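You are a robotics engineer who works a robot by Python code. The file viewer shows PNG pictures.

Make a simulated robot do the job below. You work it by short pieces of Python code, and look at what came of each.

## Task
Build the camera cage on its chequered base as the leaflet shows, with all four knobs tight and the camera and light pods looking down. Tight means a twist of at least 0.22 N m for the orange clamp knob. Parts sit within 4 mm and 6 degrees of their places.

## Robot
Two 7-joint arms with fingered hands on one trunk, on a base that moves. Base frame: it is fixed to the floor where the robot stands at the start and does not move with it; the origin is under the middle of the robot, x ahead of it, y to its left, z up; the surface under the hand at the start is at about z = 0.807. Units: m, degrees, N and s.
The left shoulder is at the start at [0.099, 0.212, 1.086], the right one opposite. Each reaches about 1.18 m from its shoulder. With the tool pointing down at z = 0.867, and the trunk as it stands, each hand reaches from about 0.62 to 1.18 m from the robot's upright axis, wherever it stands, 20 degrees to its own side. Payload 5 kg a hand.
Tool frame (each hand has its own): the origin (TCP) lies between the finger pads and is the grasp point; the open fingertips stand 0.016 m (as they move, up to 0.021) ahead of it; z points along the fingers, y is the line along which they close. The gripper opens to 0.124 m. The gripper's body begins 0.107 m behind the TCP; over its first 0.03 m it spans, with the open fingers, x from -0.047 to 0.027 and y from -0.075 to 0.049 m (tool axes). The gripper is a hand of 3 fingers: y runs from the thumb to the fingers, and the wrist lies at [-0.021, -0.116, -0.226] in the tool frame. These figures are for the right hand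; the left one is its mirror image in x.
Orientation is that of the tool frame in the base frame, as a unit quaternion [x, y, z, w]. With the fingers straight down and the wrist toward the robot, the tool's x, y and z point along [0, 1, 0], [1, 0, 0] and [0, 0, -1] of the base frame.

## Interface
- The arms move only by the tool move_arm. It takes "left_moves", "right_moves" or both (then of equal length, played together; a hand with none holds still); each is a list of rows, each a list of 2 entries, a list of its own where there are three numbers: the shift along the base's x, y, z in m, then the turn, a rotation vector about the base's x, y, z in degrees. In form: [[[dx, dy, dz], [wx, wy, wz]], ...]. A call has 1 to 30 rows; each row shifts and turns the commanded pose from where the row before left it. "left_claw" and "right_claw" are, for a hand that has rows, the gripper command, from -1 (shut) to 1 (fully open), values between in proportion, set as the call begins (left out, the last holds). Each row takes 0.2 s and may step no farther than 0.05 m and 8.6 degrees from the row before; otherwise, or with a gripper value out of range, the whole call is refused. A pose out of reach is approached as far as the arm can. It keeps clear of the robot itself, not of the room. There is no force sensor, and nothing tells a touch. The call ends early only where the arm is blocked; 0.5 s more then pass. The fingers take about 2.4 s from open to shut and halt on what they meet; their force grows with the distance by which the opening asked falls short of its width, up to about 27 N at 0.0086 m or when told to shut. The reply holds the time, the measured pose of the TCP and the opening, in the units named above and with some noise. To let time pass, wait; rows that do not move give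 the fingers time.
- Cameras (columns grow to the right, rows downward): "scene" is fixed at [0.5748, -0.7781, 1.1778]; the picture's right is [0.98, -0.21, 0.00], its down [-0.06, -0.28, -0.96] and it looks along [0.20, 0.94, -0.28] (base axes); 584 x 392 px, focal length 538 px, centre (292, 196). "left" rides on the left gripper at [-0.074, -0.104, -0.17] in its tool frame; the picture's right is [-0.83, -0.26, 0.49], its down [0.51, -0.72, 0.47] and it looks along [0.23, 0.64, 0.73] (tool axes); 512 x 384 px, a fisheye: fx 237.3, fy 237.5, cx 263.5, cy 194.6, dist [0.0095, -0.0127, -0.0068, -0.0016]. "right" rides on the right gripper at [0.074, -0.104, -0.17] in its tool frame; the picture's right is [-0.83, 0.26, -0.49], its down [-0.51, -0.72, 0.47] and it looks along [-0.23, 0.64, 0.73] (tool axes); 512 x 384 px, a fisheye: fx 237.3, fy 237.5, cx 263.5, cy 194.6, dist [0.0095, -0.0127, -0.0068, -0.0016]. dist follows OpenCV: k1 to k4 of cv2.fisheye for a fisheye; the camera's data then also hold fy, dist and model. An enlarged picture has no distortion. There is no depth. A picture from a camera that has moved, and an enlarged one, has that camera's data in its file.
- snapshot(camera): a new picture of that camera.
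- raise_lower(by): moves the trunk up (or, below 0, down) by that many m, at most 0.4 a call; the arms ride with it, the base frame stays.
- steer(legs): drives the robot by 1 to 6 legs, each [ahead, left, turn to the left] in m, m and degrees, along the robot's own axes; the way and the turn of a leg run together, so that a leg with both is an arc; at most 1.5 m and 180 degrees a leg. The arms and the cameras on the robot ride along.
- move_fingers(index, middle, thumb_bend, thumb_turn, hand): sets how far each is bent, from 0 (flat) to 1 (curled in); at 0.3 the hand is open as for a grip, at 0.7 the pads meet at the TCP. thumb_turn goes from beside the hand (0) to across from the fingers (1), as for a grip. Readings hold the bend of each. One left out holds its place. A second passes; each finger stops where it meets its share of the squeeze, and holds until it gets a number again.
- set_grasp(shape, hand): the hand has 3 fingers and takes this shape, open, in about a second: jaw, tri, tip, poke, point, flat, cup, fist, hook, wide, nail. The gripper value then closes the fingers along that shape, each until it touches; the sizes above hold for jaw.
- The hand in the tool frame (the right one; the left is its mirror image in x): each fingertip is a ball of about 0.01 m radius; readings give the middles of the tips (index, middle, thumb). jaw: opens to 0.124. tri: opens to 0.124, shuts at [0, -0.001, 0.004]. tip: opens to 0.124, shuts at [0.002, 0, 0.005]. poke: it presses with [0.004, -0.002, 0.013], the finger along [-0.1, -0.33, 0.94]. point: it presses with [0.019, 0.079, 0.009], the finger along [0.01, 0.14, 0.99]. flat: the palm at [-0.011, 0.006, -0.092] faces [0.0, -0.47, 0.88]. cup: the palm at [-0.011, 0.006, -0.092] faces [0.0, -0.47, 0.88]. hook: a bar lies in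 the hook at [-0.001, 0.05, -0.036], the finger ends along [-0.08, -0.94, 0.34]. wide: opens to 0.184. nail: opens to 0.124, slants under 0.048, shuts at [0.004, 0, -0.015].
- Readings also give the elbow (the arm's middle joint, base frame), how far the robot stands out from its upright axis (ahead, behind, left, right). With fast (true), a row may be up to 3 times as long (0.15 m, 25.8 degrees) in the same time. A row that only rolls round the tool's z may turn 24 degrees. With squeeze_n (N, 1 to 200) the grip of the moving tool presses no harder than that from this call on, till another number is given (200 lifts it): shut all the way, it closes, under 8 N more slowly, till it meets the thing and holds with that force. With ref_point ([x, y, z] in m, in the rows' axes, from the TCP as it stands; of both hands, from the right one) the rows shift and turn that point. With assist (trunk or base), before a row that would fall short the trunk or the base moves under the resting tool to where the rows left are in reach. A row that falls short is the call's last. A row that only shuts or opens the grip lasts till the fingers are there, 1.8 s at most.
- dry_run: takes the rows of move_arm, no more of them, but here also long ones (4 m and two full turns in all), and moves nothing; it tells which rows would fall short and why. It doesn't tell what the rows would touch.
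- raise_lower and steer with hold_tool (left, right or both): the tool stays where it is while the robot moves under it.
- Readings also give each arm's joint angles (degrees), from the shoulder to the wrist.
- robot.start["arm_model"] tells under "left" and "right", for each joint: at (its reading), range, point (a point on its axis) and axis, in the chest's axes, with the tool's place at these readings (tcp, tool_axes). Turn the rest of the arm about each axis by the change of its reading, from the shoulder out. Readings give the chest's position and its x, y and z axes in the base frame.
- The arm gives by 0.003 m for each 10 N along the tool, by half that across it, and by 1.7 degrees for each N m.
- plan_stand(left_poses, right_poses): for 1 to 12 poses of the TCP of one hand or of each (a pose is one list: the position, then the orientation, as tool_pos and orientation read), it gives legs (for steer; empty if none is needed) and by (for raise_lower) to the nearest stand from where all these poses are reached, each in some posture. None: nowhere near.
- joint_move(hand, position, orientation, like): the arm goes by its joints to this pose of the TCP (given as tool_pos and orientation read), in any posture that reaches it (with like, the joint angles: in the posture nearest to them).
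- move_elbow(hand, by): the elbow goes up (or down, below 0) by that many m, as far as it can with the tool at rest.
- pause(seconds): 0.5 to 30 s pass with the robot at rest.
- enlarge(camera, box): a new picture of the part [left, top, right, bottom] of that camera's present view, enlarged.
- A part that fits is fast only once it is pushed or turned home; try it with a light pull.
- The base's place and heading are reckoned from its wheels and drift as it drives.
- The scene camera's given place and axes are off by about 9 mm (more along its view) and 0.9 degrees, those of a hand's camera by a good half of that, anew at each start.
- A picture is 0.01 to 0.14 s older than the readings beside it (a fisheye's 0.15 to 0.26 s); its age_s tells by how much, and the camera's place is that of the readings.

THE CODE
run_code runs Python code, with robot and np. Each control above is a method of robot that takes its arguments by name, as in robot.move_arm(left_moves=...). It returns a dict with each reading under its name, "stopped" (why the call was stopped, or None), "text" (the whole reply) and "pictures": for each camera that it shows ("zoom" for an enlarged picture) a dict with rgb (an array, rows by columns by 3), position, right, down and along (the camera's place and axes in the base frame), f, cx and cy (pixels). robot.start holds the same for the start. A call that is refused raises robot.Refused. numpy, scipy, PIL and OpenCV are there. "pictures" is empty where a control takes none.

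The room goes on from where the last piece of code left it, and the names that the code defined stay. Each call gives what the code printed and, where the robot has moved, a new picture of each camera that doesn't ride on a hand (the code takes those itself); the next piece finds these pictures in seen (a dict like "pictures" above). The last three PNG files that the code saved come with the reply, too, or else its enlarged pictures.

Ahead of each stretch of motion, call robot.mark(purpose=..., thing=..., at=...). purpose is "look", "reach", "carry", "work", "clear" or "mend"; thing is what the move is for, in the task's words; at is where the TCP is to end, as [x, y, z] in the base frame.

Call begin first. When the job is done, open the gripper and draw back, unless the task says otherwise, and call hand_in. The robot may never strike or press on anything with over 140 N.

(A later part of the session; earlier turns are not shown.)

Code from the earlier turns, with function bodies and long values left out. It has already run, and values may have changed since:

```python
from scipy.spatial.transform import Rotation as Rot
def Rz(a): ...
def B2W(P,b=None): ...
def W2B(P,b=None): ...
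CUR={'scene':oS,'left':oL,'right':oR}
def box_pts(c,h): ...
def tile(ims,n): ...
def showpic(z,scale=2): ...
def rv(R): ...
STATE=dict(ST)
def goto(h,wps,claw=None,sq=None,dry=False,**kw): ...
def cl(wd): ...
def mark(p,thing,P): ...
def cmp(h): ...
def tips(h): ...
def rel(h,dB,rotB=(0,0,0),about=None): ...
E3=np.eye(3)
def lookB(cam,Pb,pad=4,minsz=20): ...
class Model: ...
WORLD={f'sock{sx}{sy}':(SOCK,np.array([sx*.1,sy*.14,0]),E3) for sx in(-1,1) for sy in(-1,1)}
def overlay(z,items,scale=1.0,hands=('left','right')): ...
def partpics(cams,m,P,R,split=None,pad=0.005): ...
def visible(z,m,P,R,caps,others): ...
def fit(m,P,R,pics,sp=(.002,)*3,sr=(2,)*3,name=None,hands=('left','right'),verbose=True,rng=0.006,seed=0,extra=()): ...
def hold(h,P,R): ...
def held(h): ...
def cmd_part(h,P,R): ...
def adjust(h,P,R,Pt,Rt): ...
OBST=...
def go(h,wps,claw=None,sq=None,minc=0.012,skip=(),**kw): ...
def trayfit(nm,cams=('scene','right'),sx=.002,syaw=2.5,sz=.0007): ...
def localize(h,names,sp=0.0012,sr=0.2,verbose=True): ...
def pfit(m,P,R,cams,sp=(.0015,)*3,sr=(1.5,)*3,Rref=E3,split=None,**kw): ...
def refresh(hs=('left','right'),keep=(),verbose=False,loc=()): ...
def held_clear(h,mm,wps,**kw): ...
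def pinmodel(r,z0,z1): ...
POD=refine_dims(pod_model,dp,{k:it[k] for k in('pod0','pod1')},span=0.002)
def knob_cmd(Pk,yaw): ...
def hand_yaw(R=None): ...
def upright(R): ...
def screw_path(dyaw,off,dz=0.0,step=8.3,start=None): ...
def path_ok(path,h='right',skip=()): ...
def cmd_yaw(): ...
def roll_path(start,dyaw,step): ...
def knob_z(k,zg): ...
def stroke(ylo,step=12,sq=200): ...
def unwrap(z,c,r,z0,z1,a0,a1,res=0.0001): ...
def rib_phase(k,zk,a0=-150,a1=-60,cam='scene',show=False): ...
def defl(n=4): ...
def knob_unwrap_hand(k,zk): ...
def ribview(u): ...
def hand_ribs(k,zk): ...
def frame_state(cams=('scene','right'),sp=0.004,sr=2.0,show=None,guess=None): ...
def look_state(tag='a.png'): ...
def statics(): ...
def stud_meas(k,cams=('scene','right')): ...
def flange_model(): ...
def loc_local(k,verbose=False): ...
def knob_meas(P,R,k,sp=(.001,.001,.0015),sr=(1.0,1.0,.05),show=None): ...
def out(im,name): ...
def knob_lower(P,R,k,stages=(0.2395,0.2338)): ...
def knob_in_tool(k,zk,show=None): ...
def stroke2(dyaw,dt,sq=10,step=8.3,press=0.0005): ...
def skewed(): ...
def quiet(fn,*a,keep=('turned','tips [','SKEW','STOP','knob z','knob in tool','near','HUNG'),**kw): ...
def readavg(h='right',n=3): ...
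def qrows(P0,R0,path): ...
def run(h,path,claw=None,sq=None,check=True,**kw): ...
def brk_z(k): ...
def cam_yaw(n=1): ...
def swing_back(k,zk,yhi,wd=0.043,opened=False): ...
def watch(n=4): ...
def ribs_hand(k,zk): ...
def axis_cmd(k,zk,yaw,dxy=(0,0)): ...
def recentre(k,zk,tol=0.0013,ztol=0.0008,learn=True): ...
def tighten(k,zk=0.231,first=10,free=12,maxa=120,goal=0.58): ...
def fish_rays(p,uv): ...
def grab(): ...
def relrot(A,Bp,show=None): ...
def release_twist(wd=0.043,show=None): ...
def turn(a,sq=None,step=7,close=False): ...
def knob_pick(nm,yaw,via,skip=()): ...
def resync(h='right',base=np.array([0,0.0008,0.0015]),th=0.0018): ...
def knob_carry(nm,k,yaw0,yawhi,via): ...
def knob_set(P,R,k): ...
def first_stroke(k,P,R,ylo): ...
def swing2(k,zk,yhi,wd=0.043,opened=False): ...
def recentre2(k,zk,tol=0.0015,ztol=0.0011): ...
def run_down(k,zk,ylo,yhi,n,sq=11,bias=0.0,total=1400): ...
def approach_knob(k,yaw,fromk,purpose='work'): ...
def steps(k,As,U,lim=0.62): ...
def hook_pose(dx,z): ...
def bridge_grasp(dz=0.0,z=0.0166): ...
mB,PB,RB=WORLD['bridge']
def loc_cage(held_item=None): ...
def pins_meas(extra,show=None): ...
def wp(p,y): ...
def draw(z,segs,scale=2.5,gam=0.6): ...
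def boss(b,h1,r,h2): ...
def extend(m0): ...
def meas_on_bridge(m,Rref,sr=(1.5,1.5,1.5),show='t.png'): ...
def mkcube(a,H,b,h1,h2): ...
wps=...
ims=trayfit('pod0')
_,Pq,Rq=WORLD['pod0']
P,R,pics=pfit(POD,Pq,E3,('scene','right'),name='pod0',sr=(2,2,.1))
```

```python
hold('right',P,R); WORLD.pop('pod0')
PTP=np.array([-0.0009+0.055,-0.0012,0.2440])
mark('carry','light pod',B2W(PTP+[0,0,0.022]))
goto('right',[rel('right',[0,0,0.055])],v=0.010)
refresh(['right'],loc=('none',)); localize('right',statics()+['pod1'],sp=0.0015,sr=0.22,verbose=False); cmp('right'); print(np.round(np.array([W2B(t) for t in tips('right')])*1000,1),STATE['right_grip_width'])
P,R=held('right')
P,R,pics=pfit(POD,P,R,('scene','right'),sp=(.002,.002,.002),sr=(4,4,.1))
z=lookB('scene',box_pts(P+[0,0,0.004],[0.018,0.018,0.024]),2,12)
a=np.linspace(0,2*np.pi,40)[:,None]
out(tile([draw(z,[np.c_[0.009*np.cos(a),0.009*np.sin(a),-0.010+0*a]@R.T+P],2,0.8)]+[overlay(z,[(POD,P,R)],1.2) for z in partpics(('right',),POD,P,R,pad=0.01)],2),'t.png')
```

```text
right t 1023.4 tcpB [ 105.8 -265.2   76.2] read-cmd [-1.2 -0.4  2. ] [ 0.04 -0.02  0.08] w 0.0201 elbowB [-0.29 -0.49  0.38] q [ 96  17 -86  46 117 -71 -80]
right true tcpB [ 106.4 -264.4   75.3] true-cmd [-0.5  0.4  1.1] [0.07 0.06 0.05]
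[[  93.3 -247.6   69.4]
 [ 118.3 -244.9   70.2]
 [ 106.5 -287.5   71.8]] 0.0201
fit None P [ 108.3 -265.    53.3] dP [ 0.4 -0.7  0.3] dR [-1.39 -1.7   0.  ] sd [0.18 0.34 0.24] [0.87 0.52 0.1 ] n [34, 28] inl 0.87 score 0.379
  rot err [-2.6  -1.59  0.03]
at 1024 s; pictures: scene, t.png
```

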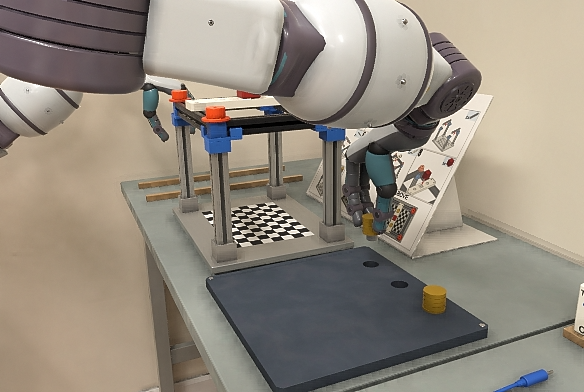

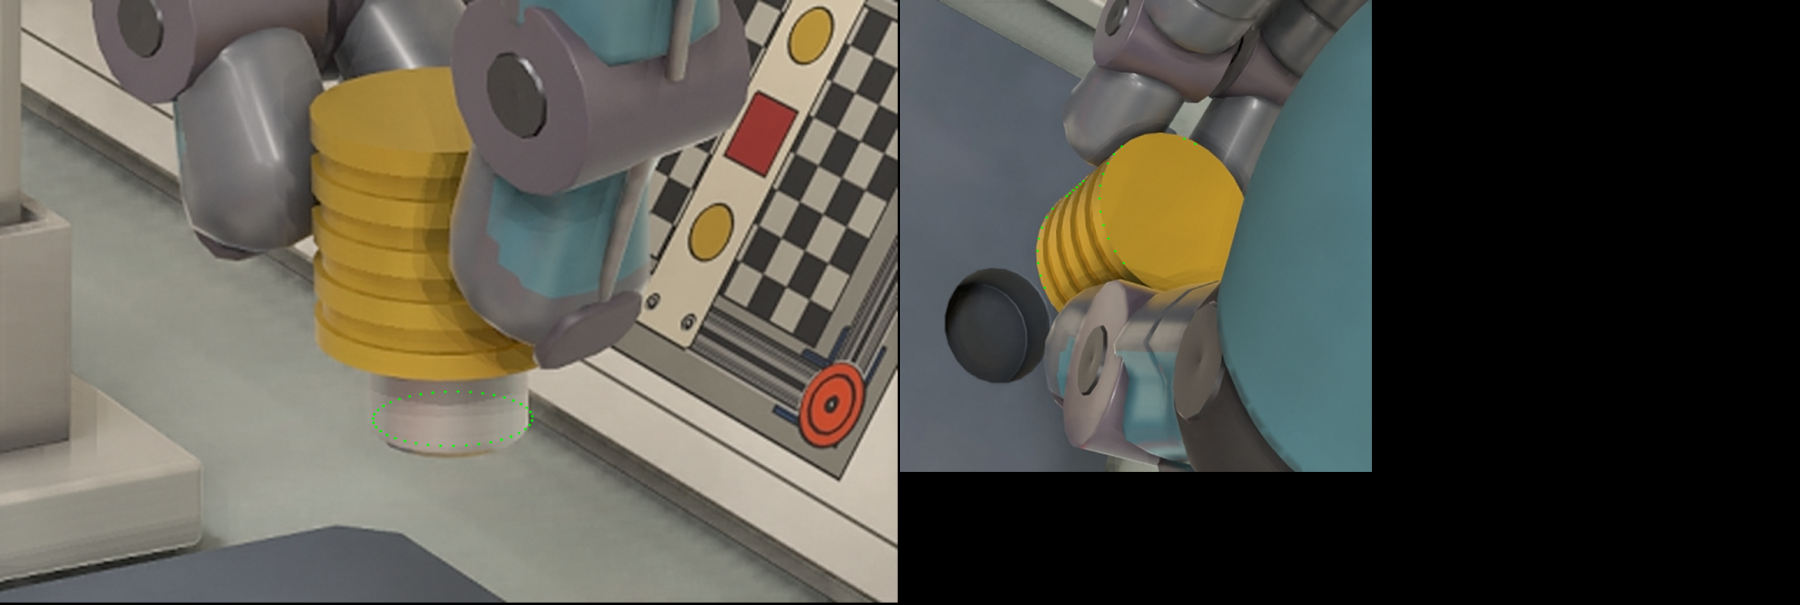

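```python
m=extend(POD); m.cyl((0,0),0.009,-0.010,0,step=0.0008); POD2=m.done()
print(POD.p.max(0),POD.p.min(0),len(POD.p))
R=Rot.from_rotvec(np.radians([0.4,0.2,0])).as_matrix()@R; hold('right',P,R)
wps=[cmd_part('right',np.array([0.10,-0.268,0.20]),R),cmd_part('right',np.array([0.06,-0.235,0.295]),E3),cmd_part('right',np.array([0.056,-0.03,0.295]),E3),cmd_part('right',PTP+[0,0,0.0195],E3)]
held_clear('right',POD2,wps)
go('right',wps,minc=0.02)
P,R,Pb,Rb=meas_on_bridge(POD2,E3,sr=(3,3,.1))
```

```text
[0.015 0.015 0.026] [-0.015 -0.015  0.   ] 114
 held clear (np.float64(0.0121), 'bridge', array([ 0.05, -0.  ,  0.29]))
 sim 16 rows q [109   7 -86  62 117 -66 -49] err 0.0000 margin 30 elbow [-0.25 -0.42  0.48] [('knobFR', (0.054, 'hand')), ('brkFR', (0.058, 'hand')), ('postFR', (0.062, 'hand'))]
right t 1027.6 tcpB [ 54.1  -1.  285.4] read-cmd [0.9 0.8 0.9] [ 0.07  0.05 -0.15] w 0.0194 elbowB [-0.25 -0.41  0.49] q [109   7 -87  62 118 -66 -50]
corners 42
right true tcpB [ 52.8  -1.1 284.5] true-cmd [-0.5  0.6 -0.1] [ 0.27 -0.1  -0.11]
fit bridge P [ -0.8  -1.7 230.6] dP [ 0.1 -0.4  0.1] dR [0.13 0.05 0.1 ] sd [0.08 0.06 0.06] [0.08 0.04 0.05] n [148, 170, 96, 204] inl 0.79 score 0.354
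fit None P [ 54.1  -0.6 262. ] dP [-0.2  0.3 -0.4] dR [0.12 0.81 0.  ] sd [0.13 0.32 0.19] [0.85 0.43 0.1 ] n [68, 28] inl 0.83 score 0.310
  rot err [ 0.28  0.61 -0.13]
at 1028 s; pictures: scene, t.png
```

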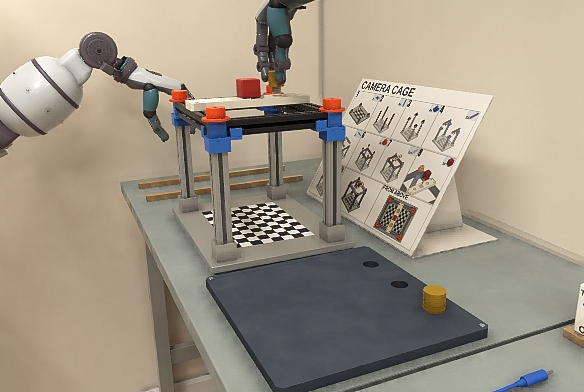

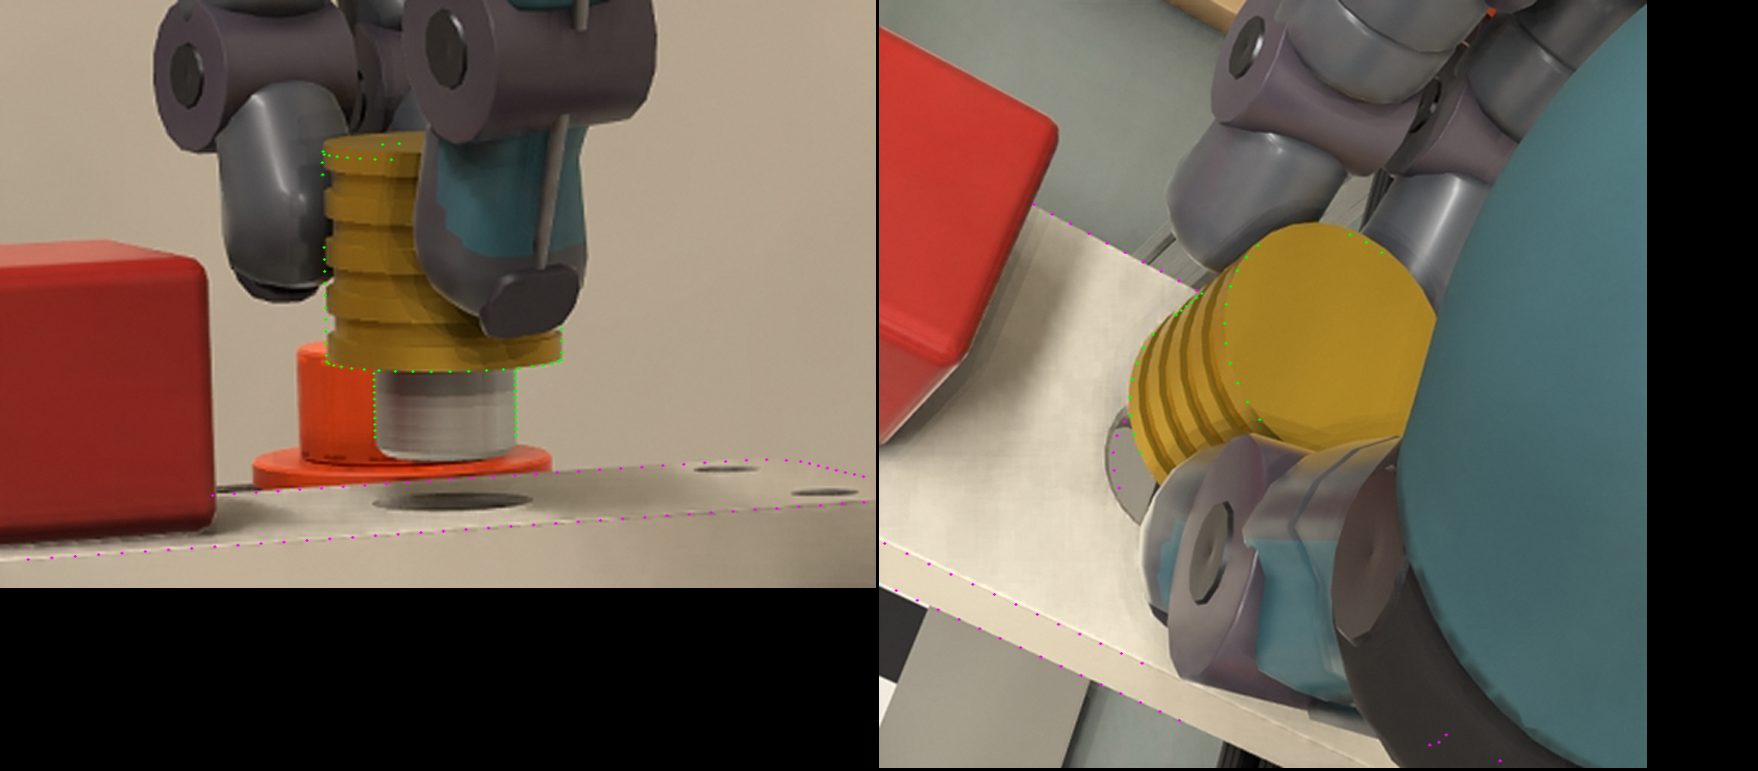

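```python
def mkpod(r,H,rs=0.009,hs=0.0118):
    m=Model(); m.circle((0,0,H),r,1,n=72); m.circle((0,0,0),r,-1,n=72); m.cyl((0,0),r,0,H,step=0.0012,w=0.6); m.cyl((0,0),rs,-hs+0.0012,0,step=0.0008); m.circle((0,0,-hs),rs-0.001,-1,n=36,w=0.5); return m.done()
pics=partpics(('scene','right'),POD2,P,R)
for r,H in[(.015,.026),(.015,.0265),(.015,.027),(.015,.0275),(.0148,.027),(.0152,.027)]:
    print(r,H,end=' '); m=mkpod(r,H); P2,R2=fit(m,P,R,pics,sp=(.001,)*3,sr=(2,2,.1),rng=0.003)
POD2=mkpod(.015,.027); P,R,pics=pfit(POD2,P,R,('scene','right'),sp=(.001,)*3,sr=(2,2,.1),rng=0.003)
out(tile([overlay(z,[(POD2,P,R)],1.5) for z in pics],2),'t.png')
```

```text
0.015 0.026 fit None P [ 54.   -0.7 261.9] dP [-0.  -0.1 -0.1] dR [-0.6  -0.04 -0.  ] sd [0.09 0.22 0.12] [0.56 0.32 0.1 ] n [114, 49] inl 0.82 score 0.299
0.015 0.0265 fit None P [ 54.1  -0.6 262.1] dP [-0.  -0.   0.1] dR [ 0.4  -0.24 -0.  ] sd [0.1  0.22 0.12] [0.56 0.32 0.1 ] n [118, 51] inl 0.77 score 0.311
0.015 0.027 fit None P [ 54.   -0.7 262.2] dP [-0.  -0.1  0.2] dR [ 0.78 -0.44 -0.  ] sd [0.09 0.19 0.09] [0.41 0.29 0.1 ] n [121, 53] inl 0.89 score 0.341
0.015 0.0275 fit None P [ 53.9  -0.9 262. ] dP [-0.1 -0.3  0. ] dR [ 0.17 -0.75 -0.  ] sd [0.1 0.2 0.1] [0.44 0.29 0.1 ] n [120, 54] inl 0.82 score 0.323
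0.0148 0.027 fit None P [ 54.   -0.8 262.1] dP [-0.1 -0.2  0.2] dR [ 0.79 -0.47  0.  ] sd [0.1  0.21 0.09] [0.42 0.3  0.1 ] n [124, 55] inl 0.83 score 0.325
0.0152 0.027 fit None P [ 54.1  -0.7 262.2] dP [ 0.  -0.1  0.2] dR [ 0.75 -0.35  0.  ] sd [0.09 0.19 0.09] [0.41 0.28 0.1 ] n [120, 52] inl 0.83 score 0.338
fit None P [ 53.9  -0.5 262.1] dP [-0.1  0.   0.2] dR [ 0.83 -0.41 -0.  ] sd [0.09 0.18 0.09] [0.4  0.28 0.1 ] n [120, 54] inl 0.87 score 0.348
  rot err [ 1.11  0.2  -0.13]
at 1028 s; pictures: t.png
```

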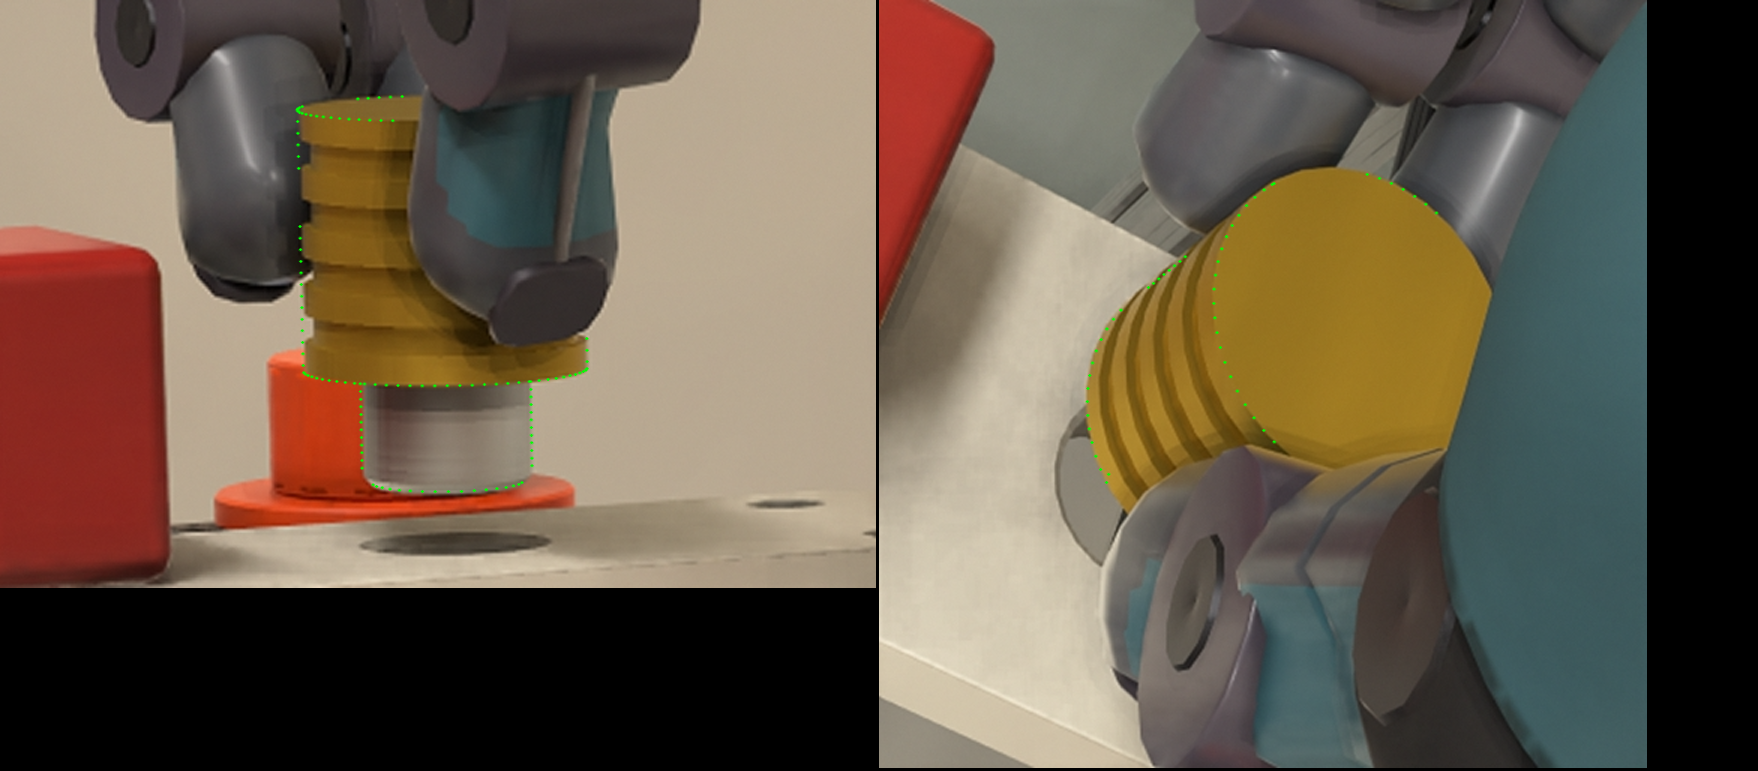

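```python
HOLE=Model(); HOLE.circle((0,0,0),0.0103,1,hole=True,n=72); HOLE=HOLE.done()
def hole_meas(Ph,P,R):
    pics=[lookB(c,box_pts(Ph,[0.013,0.013,0.003]),2,12) for c in('scene','right')]
    v=visible
    Pn,_=fit(HOLE,Ph,E3,pics,sp=(.0007,.0007,.0002),sr=(.1,.1,.1),name='bridge',rng=0.0008,extra=[(POD2,P,R)])
    return Pn
def holeP(Pb,Rb,s): return Pb+Rb@np.array([0,-s*0.055,0.013])
print(holeP(Pb,Rb,1)*1000)
hold('right',P,R); Ph=holeP(Pb,Rb,1)
Rt=Rot.from_rotvec(np.radians([0.25,0.05,0])).as_matrix()@Rz(np.degrees(rv(R))[2])
goto('right',[adjust('right',P,R,np.array([Ph[0]+0.0001,Ph[1]+0.0002,0.2572]),Rt)],v=0.004)
P,R,Pb,Rb=meas_on_bridge(POD2,E3,sr=(1,1,.1)); print('tip',np.round((P+R@[0,0,-0.0118])*1000,1),'hole',np.round(holeP(Pb,Rb,1)*1000,1))
```

```text
[ 54.182   -1.5467 243.5625]
right t 1028.8 tcpB [ 52.9  -1.4 278.1] read-cmd [-0.6  0.8 -1.5] [ 0.42 -0.1  -0.03] w 0.0194 elbowB [-0.25 -0.41  0.49] q [109   7 -87  62 117 -66 -50]
corners 42
right true tcpB [ 52.5  -1.3 279.4] true-cmd [-1.1  0.9 -0.3] [ 0.38 -0.21 -0.09]
fit bridge P [ -0.7  -1.4 230.6] dP [ 0.2 -0.1  0.1] dR [0.12 0.03 0.06] sd [0.08 0.06 0.06] [0.08 0.04 0.05] n [142, 167, 84, 204] inl 0.80 score 0.351
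fit None P [ 53.7  -0.8 257. ] dP [-0.1  0.1 -0. ] dR [ 0.12  0.03 -0.  ] sd [0.09 0.18 0.09] [0.38 0.26 0.1 ] n [118, 53] inl 0.94 score 0.341
  rot err [ 0.5  -0.03 -0.12]
tip [ 53.7  -0.7 245.2] hole [ 54.3  -1.2 243.6]
at 1029 s; pictures: scene, t.png
```

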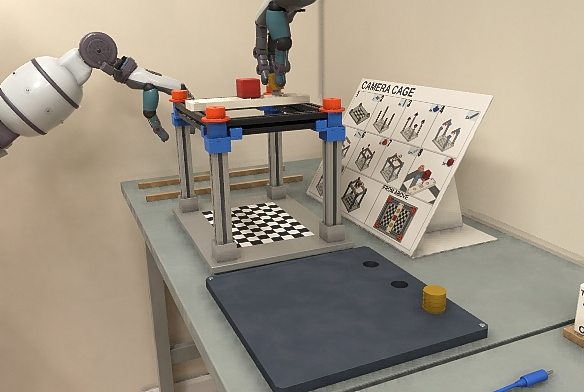

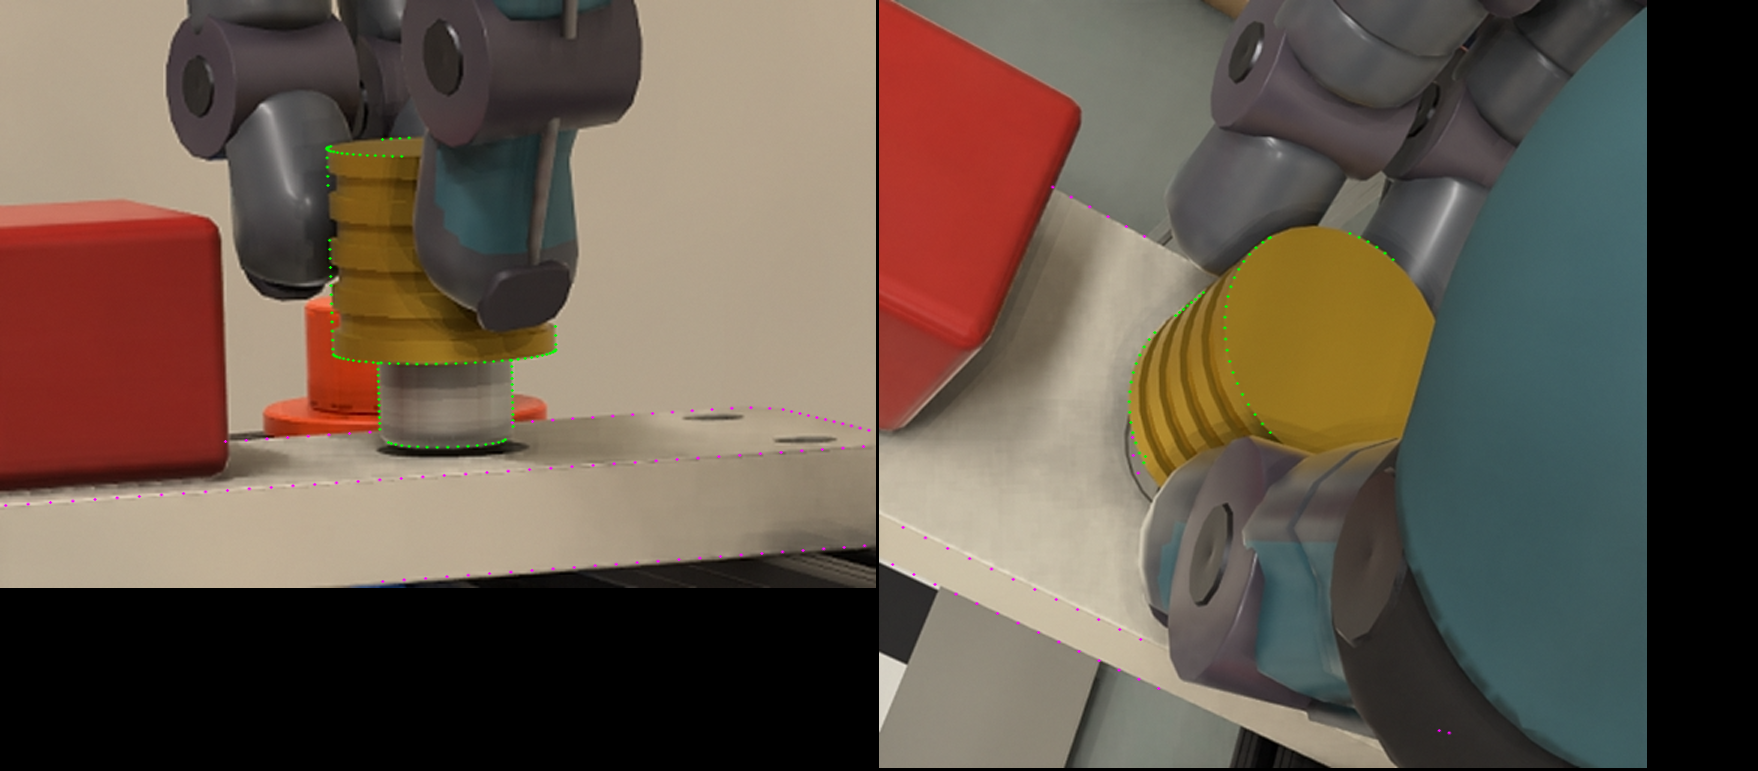

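```python
hold('right',P,R)
run('right',[rel('right',[0.0007,-0.0004,-z]) for z in(0.001,0.003,0.005,0.007)])
P,R,Pb,Rb=meas_on_bridge(POD2,E3,sr=(1,1,.1)); print('tip',np.round((P+R@[0,0,-0.0118])*1000,1),'hole',np.round(holeP(Pb,Rb,1)*1000,1))
```

```text
right t 1030.4 tcpB [ 54.3  -2.3 274.1] read-cmd [-0.   0.3  1.5] [ 0.53 -0.11 -0.03] w 0.0195 elbowB [-0.25 -0.41  0.48] q [109   7 -87  62 117 -66 -50]
corners 42
right true tcpB [ 53.9  -1.8 273.9] true-cmd [-0.4  0.8  1.2] [ 0.14  0.04 -0.08]
fit bridge P [ -0.5  -0.9 230.5] dP [0.4 0.4 0. ] dR [0.12 0.   0.01] sd [0.08 0.07 0.05] [0.08 0.04 0.06] n [142, 172, 74, 203] inl 0.80 score 0.349
fit None P [ 54.8  -1.1 251.1] dP [-0.1  0.4 -0.4] dR [ 0.55  0.23 -0.  ] sd [0.1  0.19 0.09] [0.39 0.3  0.1 ] n [94, 51] inl 0.92 score 0.300
  rot err [ 0.82  0.45 -0.1 ]
tip [ 54.7  -0.9 239.3] hole [ 54.5  -0.8 243.5]
at 1031 s; pictures: scene, t.png
```

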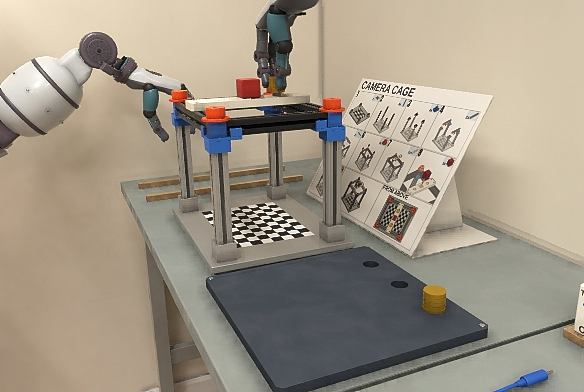

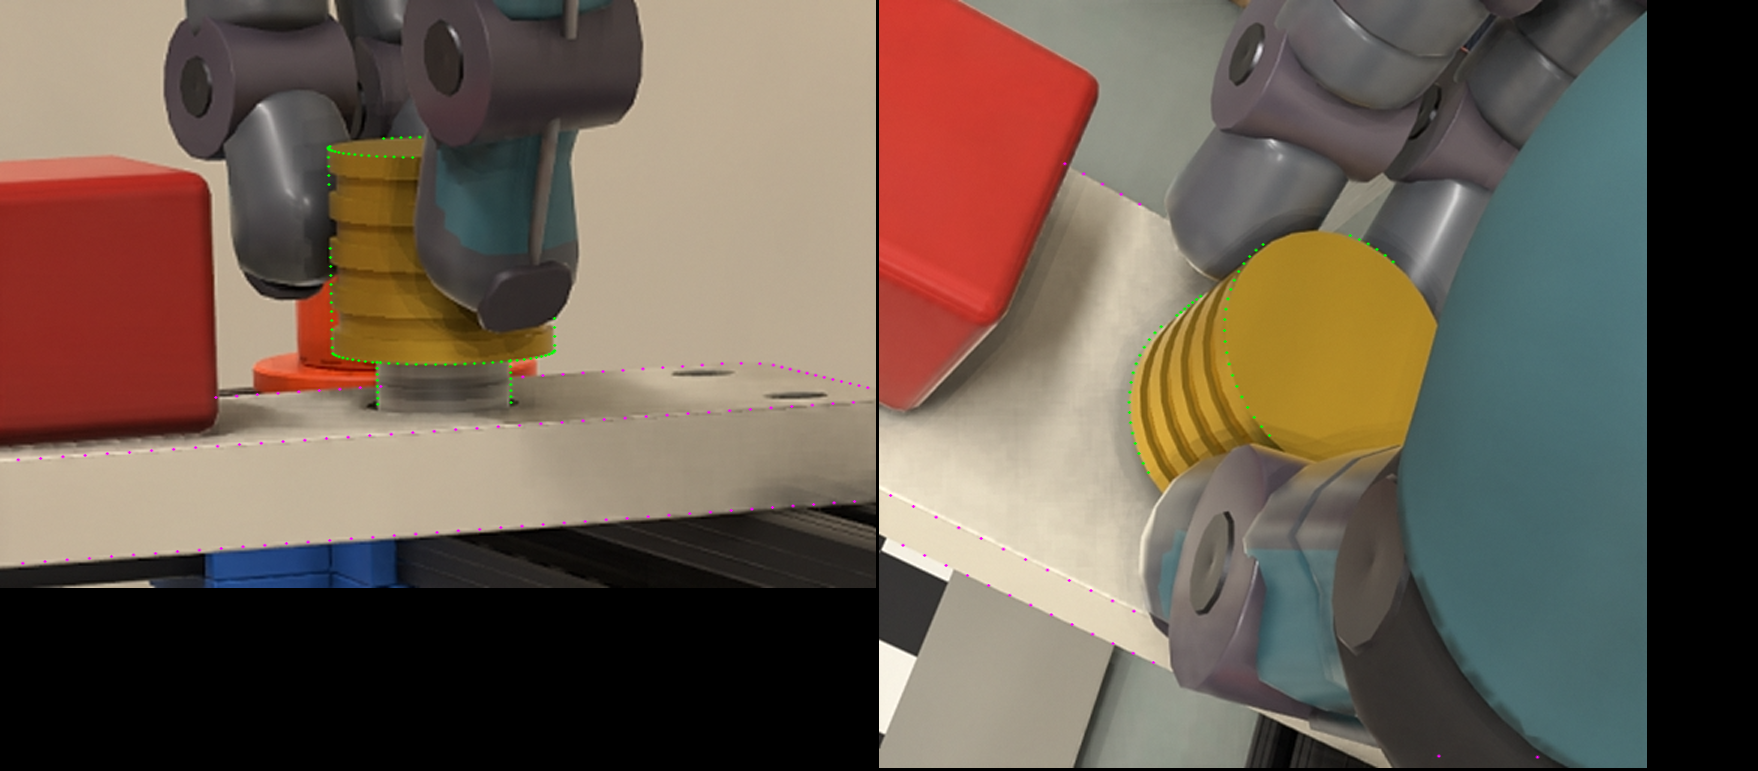

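```python
hold('right',P,R)
run('right',[rel('right',[0,0.0006*z/0.0085,-z]) for z in(0.003,0.006,0.0085)])
P,R,Pb,Rb=meas_on_bridge(POD2,E3,sr=(1,1,.1)); print('tip',np.round((P+R@[0,0,-0.0118])*1000,1),'hole',np.round(holeP(Pb,Rb,1)*1000,1))
```

```text
right t 1031.8 tcpB [ 54.3  -2.6 266.8] read-cmd [ 0.  -0.6  2.7] [-0.14  0.07 -0.14] w 0.0201 elbowB [-0.26 -0.41  0.48] q [108   6 -87  62 116 -66 -50]
corners 42
right true tcpB [ 54.5  -2.1 265.9] true-cmd [ 0.2 -0.1  1.7] [ 0.12  0.17 -0.06]
fit bridge P [ -0.2  -2.1 230.5] dP [ 0.7 -0.8 -0. ] dR [0.11 0.02 0.01] sd [0.1  0.07 0.06] [0.08 0.04 0.06] n [138, 167, 71, 202] inl 0.69 score 0.336
fit None P [ 55.5  -2.3 244.2] dP [ 0.1 -0.9  1.1] dR [-0.76 -0.75 -0.  ] sd [0.13 0.19 0.1 ] [0.38 0.35 0.1 ] n [85, 55] inl 0.84 score 0.280
  rot err [ 0.04 -0.16 -0.08]
tip [ 55.6  -2.3 232.4] hole [ 54.8  -2.  243.5]
at 1032 s; pictures: scene, t.png
```

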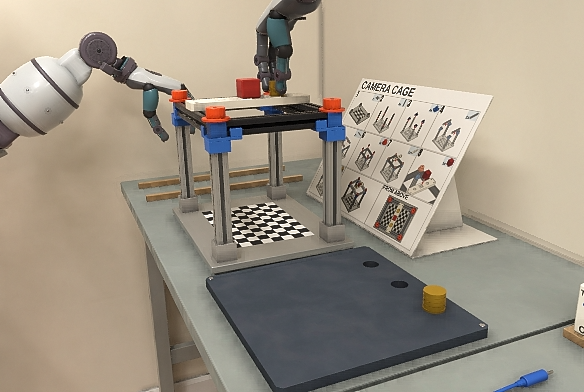

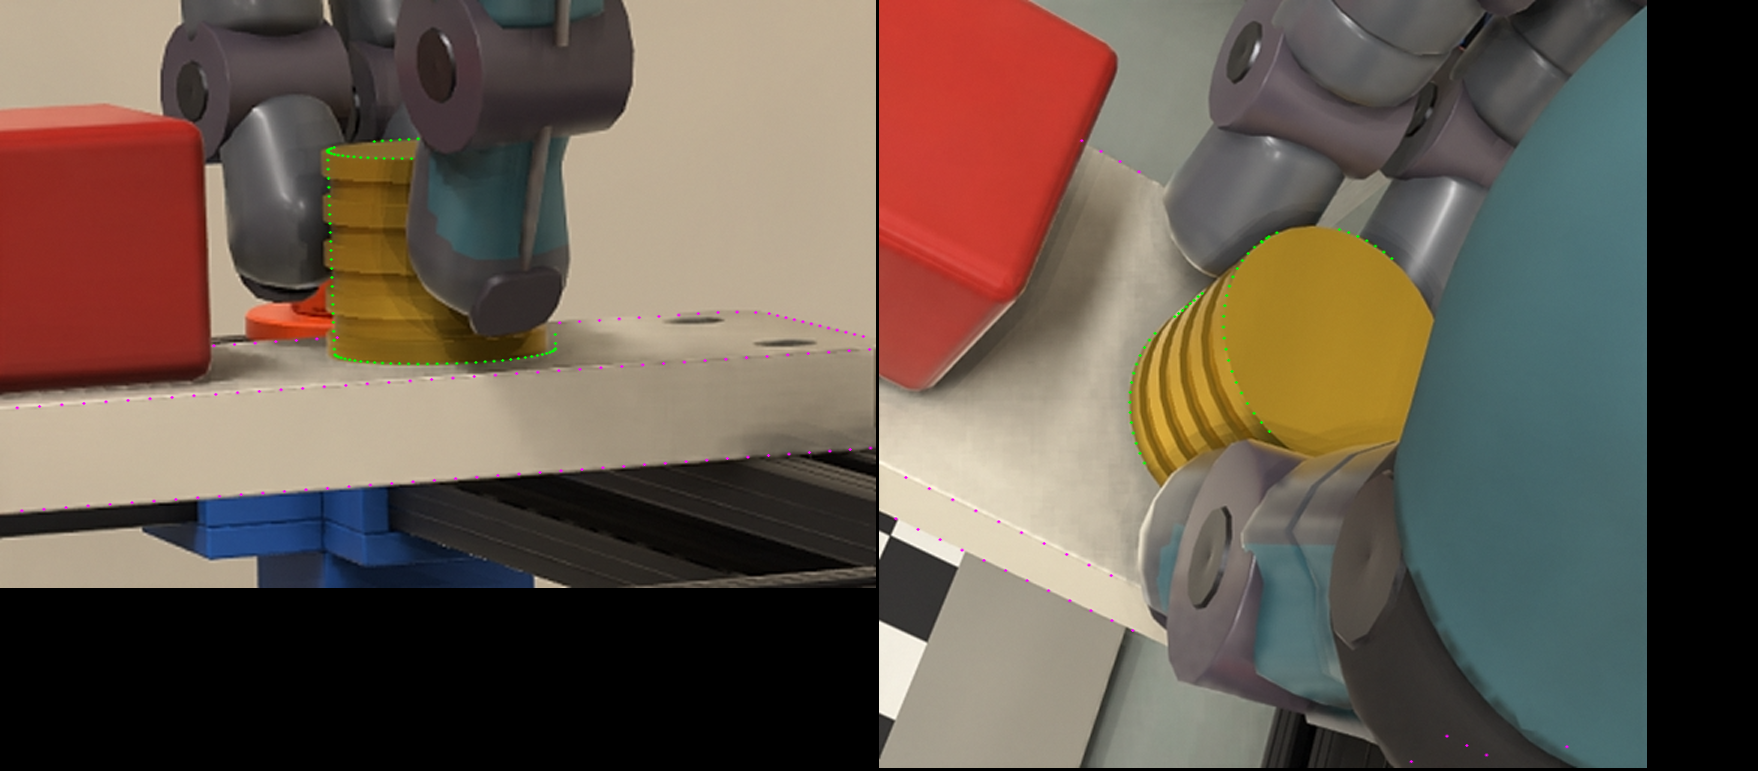

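```python
mark('clear','light pod',rel('right',[0,0,0.047])[0])
run('right',[rel('right',[0,0.0006,0.001])]*3,claw=cl(0.040))
goto('right',[rel('right',[0,0,0.046])],v=0.016)
refresh(['right'],loc=('none',)); print('corners',len(CUR['right']['idx'])); cmp('right')
WORLD['podF']=(POD2,np.array([0.0545,-0.0012,0.2442]),E3)
_,Pb,Rb=WORLD['bridge']; Pb,Rb=fit(mB,Pb,Rb,partpics(('scene','right'),mB,Pb,Rb,2),sp=(.001,.001,.0003),sr=(.1,.1,.3),name='bridge',rng=0.003)
P,R,pics=pfit(POD2,*WORLD['podF'][1:],('scene','right'),name='podF',sr=(1,1,.1),rng=0.004); WORLD['podF']=(POD2,P,R)
out(tile([overlay(z,[(POD2,P,R),(mB,Pb,Rb)],1.5) for z in partpics(('scene','right'),POD2,P,R,pad=0.02)],2),'t.png')
```

```text
right t 1033.4 tcpB [ 56.5  -0.5 265.7] read-cmd [2.2 0.9 0.6] [-0.14  0.07 -0.14] w 0.035 elbowB [-0.25 -0.41  0.48] q [108   6 -87  62 116 -66 -50]
right t 1034.9 tcpB [ 54.   -1.5 312.2] read-cmd [-0.3 -0.1  1.1] [-0.14  0.07 -0.14] w 0.0399 elbowB [-0.25 -0.41  0.51] q [112   6 -87  62 118 -68 -49]
corners 37
right true tcpB [ 53.6  -0.8 311.9] true-cmd [-0.7  0.6  0.8] [ 0.03  0.15 -0.09]
fit bridge P [ -0.3  -1.7 230.6] dP [ 0.6 -0.4  0.1] dR [0.1  0.01 0.01] sd [0.09 0.06 0.05] [0.08 0.04 0.05] n [138, 167, 84, 204] inl 0.76 score 0.374
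fit podF P [ 55.3  -1.6 244.1] dP [ 0.8 -0.4 -0.1] dR [-0.05  0.11 -0.  ] sd [0.11 0.12 0.06] [0.27 0.27 0.1 ] n [151, 97] inl 0.79 score 0.330
  rot err [-0.05  0.11 -0.  ]
at 1035 s; pictures: scene, t.png
```

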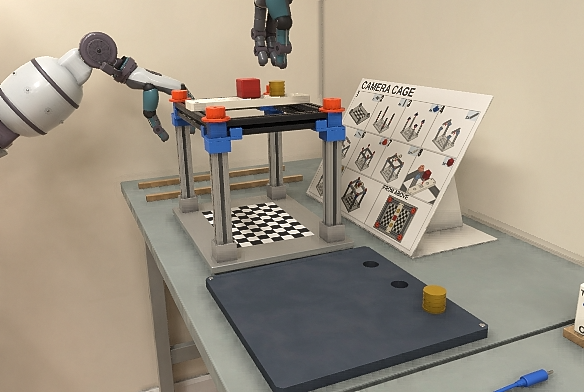

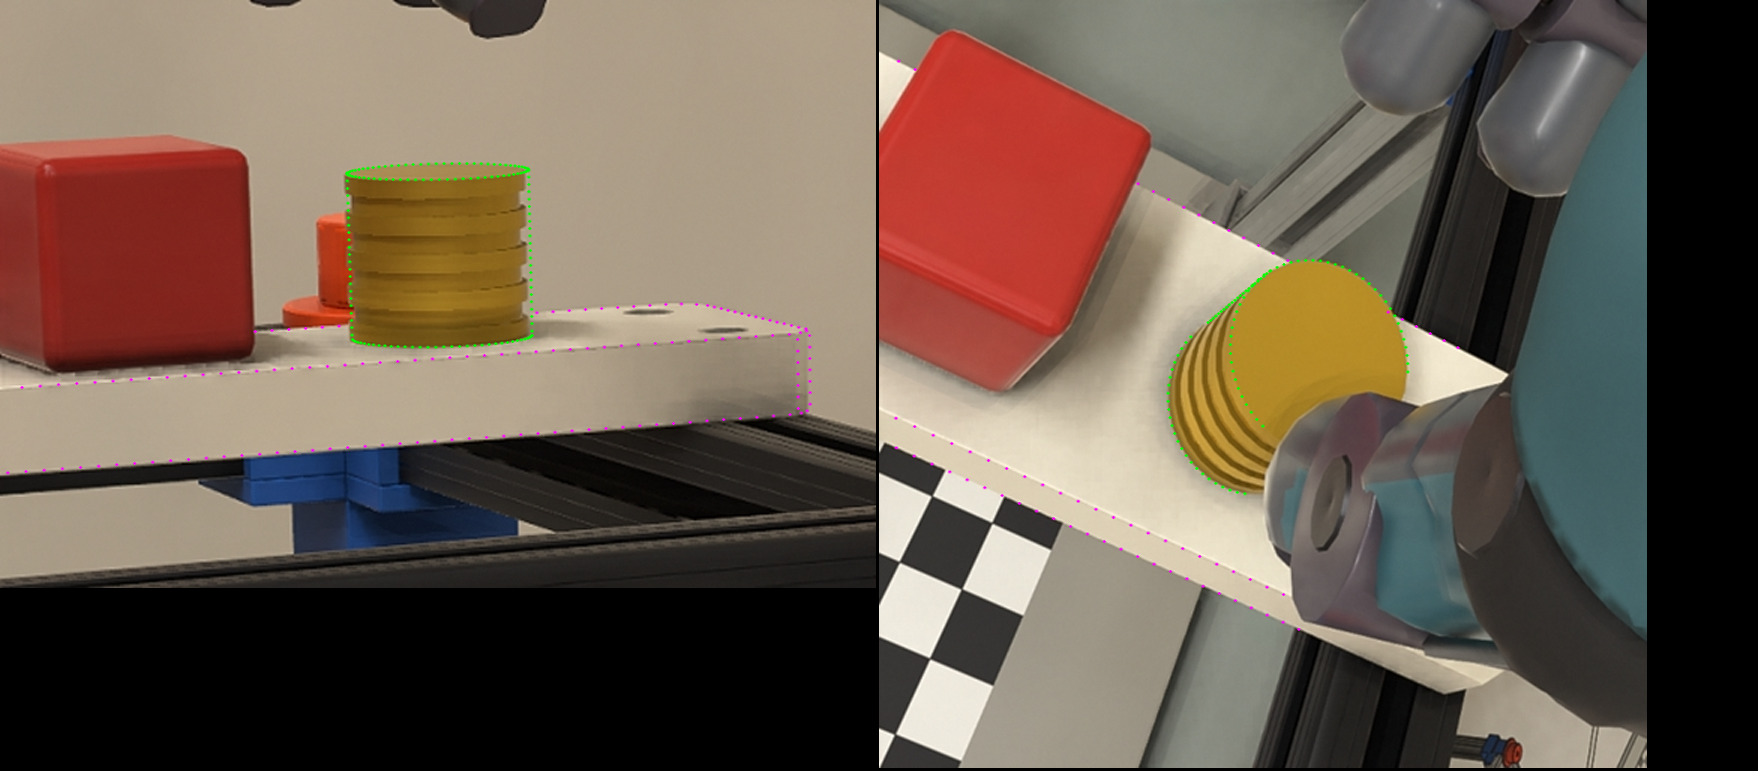

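```python
WORLD['bridge']=(mB,np.array([-0.0006,-0.0014,0.2305]),Rz(90.15))
print([o[0] for o in OBST], np.round(W2B(CUR['scene']['pos']),3))
_,Pq,Rq=WORLD['pod1']
wps=[wp([0.07,-0.23,0.315],90),wp([Pq[0]-0.005,Pq[1]+0.015,0.18],90),wp([Pq[0],Pq[1],0.11],90),wp([Pq[0],Pq[1],0.054],90)]
mark('reach','light pod',B2W(Pq+[0,0,0.021]))
go('right',wps,skip=('pod1',),minc=0.02)
refresh(['right'],loc=('none',)); print('corners',len(CUR['right']['idx'])); cmp('right')
localize('right',statics()+['pod1'],sp=0.0015,sr=0.22,verbose=False); cmp('right')
ims=trayfit('pod1')
out(tile(ims,2),'t.png')
print(np.round(np.array([W2B(t) for t in tips('right')])*1000,1))
```

```text
['table', 'wall', 'backwall', 'plate', 'tray', 'leaflet'] [-0.305 -0.962  0.363]
 sim 18 rows q [ 95  18 -85  28 121 -80 -98] err 0.0000 margin 26 elbow [-0.3  -0.5   0.38] [('cube', (0.105, 'hand')), ('podF', (0.106, 'hand')), ('tray', (0.12, 'hand'))]
right t 1039.5 tcpB [ 113.3 -424.5   53.6] read-cmd [ 1.4 -0.2  0.4] [ 0.16 -0.18 -0.13] w 0.0399 elbowB [-0.3  -0.49  0.38] q [ 95  17 -85  26 121 -81 -98]
corners 60
right true tcpB [ 112.9 -423.4   53.2] true-cmd [ 1.1  1.  -0. ] [ 0.02 -0.06 -0.14]
right true tcpB [ 113.1 -423.4   52.7] true-cmd [ 1.2  1.  -0.5] [ 0.07  0.04 -0.11]
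fit pod1 P [ 111.  -424.1   -0.3] dP [-0.1 -0.3  0.1] dR [-0.01  0.02 -0.35] sd [0.12 0.17 0.19] [0.1  0.1  2.16] n [84, 62] inl 0.87 score 0.332
  yaw -1.46
[[ 100.2 -394.1   47.3]
 [ 125.1 -393.1   47.8]
 [ 113.1 -454.3   49. ]]
at 1040 s; pictures: scene, t.png
```

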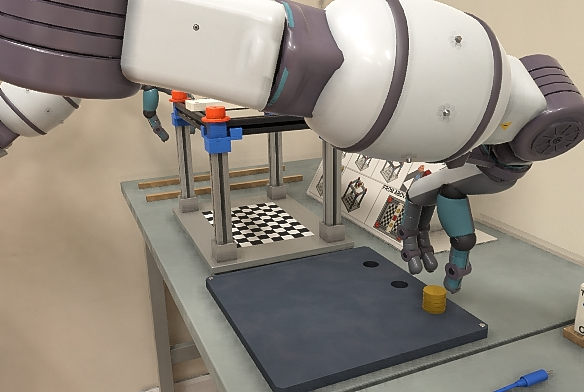

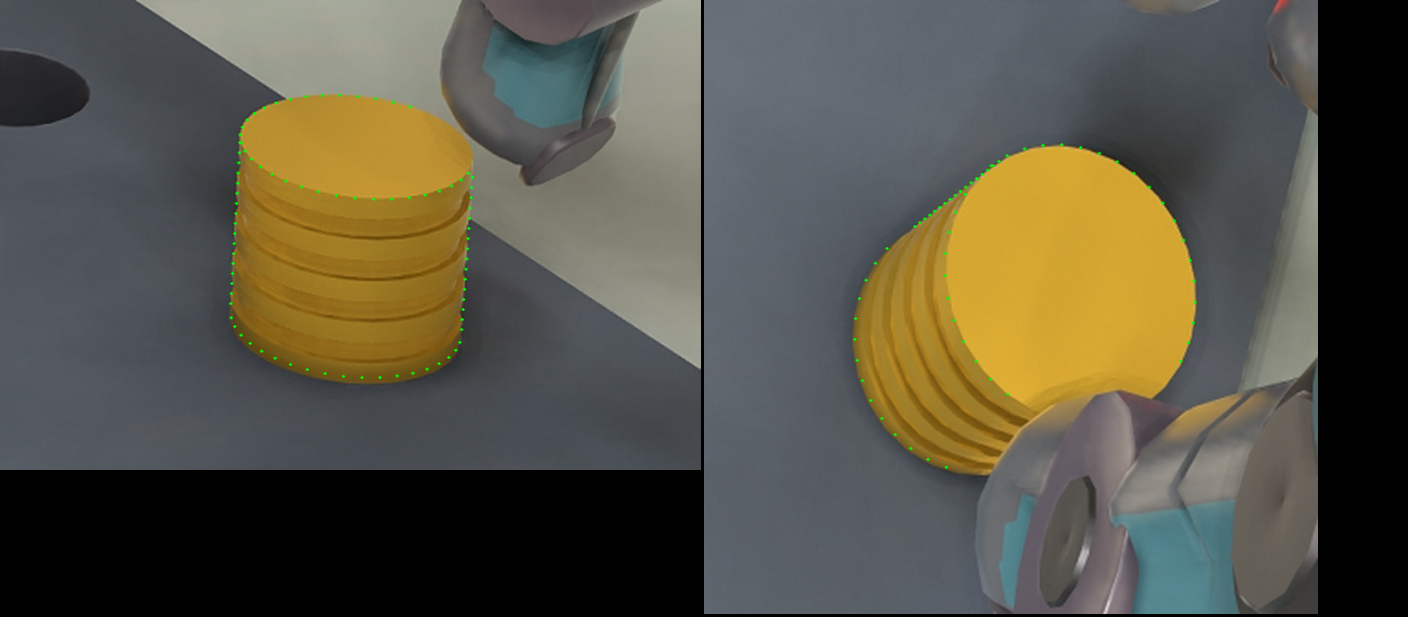

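```python
_,Pq,Rq=WORLD['pod1']
goto('right',[wp([Pq[0]+0.0005,Pq[1]-0.0003,0.040],90),wp([Pq[0]+0.0005,Pq[1]-0.0003,0.0197],90)],v=0.012,blend=0.005)
refresh(['right'],loc=('none',)); localize('right',statics()+['pod1'],sp=0.0015,sr=0.22,verbose=False); cmp('right'); print(np.round(np.array([W2B(t) for t in tips('right')])*1000,1))
out(tile([showpic(z,1) for z in partpics(('scene','right'),POD,Pq,E3,pad=0.02)],2),'t.png')
```

```text
right t 1041.3 tcpB [ 110.5 -425.9   22.4] read-cmd [ 0.3 -0.5  2.2] [ 0.14 -0.28 -0.24] w 0.0399 elbowB [-0.29 -0.48  0.36] q [  93   15  -84   21  120  -81 -102]
right true tcpB [ 109.7 -425.9   22. ] true-cmd [-0.5 -0.5  1.8] [-0.01 -0.06 -0.12]
[[  96.9 -396.6   16.5]
 [ 121.8 -395.6   17. ]
 [ 109.7 -456.8   18.3]]
at 1042 s; pictures: scene, t.png
```

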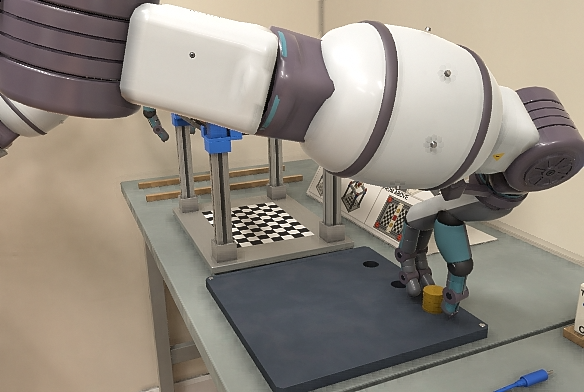

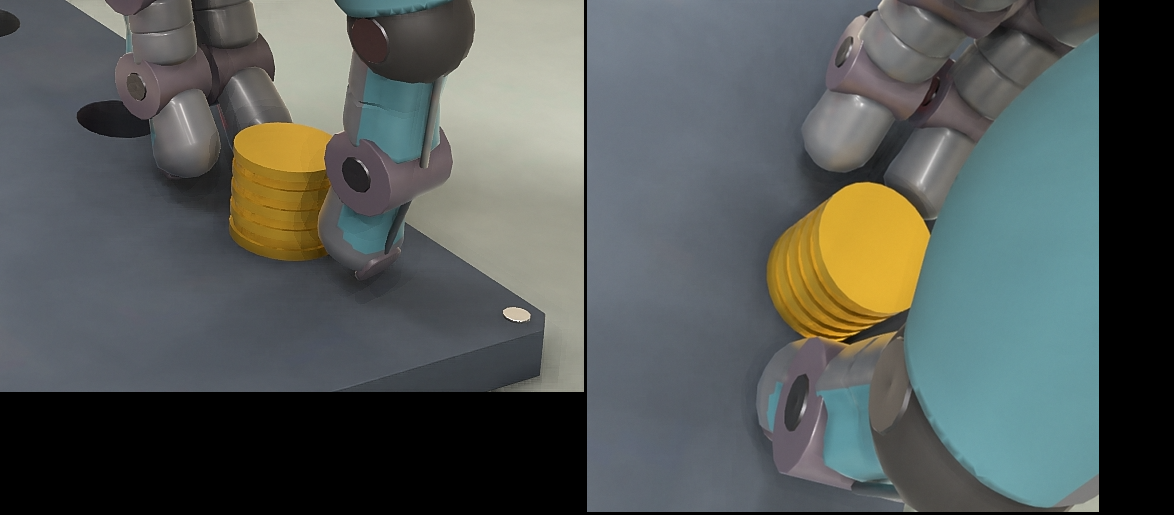

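```python
run('right',[rel('right',[0.0013,0.0012,-0.0008])]*4,claw=-1,sq=10)
refresh(['right'],loc=('none',)); localize('right',statics(),sp=0.0015,sr=0.22,verbose=False); cmp('right'); print(np.round(np.array([W2B(t) for t in tips('right')])*1000,1),STATE['right_grip_width'])
P,R,pics=pfit(POD2,Pq+[0,0,-0.001],E3,('scene','right'),name='pod1',sr=(2,2,.1))
assert 0.017<STATE['right_grip_width']<0.025
hold('right',P,R); WORLD.pop('pod1')
PTP=np.array([-0.0006-0.055,-0.0014,0.2440])
mark('carry','light pod',B2W(PTP+[0,0,0.022]))
goto('right',[rel('right',[0,0,0.055])],v=0.010)
refresh(['right'],loc=('none',)); localize('right',statics(),sp=0.0015,sr=0.22,verbose=False); cmp('right'); print(np.round(np.array([W2B(t) for t in tips('right')])*1000,1),STATE['right_grip_width'])
P,R=held('right')
P,R,pics=pfit(POD2,P,R,('scene','right'),sp=(.002,.002,.002),sr=(4,4,.1))
out(tile([overlay(z,[(POD2,P,R)],1.3) for z in partpics(('scene','right'),POD2,P,R,pad=0.012)],2),'t.png')
```

```text
right t 1043.0 tcpB [ 112.1 -426.    20.4] read-cmd [ 0.5 -1.7  1. ] [ 0.05 -0.04 -0.13] w 0.023 elbowB [-0.29 -0.47  0.36] q [  94   14  -84   19  120  -81 -103]
right true tcpB [ 111.5 -424.3   20.9] true-cmd [-0.1 -0.1  1.5] [ 0.02  0.02 -0.11]
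[[  98.2 -403.2   16. ]
 [ 123.6 -405.1   15.6]
 [ 110.1 -445.2   16.7]] 0.0211
fit pod1 P [ 110.9 -421.6   -1.3] dP [-0.2  2.5  0. ] dR [-0.78  0.75  0.  ] sd [0.13 0.21 0.18] [0.43 0.33 0.1 ] n [97, 64] inl 0.85 score 0.260
  rot err [-0.78  0.75  0.  ]
right t 1045.4 tcpB [ 113.5 -424.8   74. ] read-cmd [ 2.  -0.6 -0.4] [-0.07 -0.03 -0.13] w 0.0197 elbowB [-0.3  -0.51  0.38] q [ 96  19 -83  30 119 -81 -95]
right true tcpB [ 112.5 -424.4   74. ] true-cmd [ 0.9 -0.2 -0.5] [-0.03 -0.07 -0.13]
[[ 100.3 -402.8   69.1]
 [ 125.2 -404.1   69.7]
 [ 112.3 -446.    70.2]] 0.0197
fit None P [ 112.  -421.5   51.9] dP [0.  0.1 0.1] dR [ 0.14 -0.01  0.  ] sd [0.12 0.17 0.14] [0.36 0.29 0.1 ] n [104, 70] inl 0.96 score 0.362
  rot err [-0.68  0.65 -0.02]
at 1046 s; pictures: scene, t.png
```

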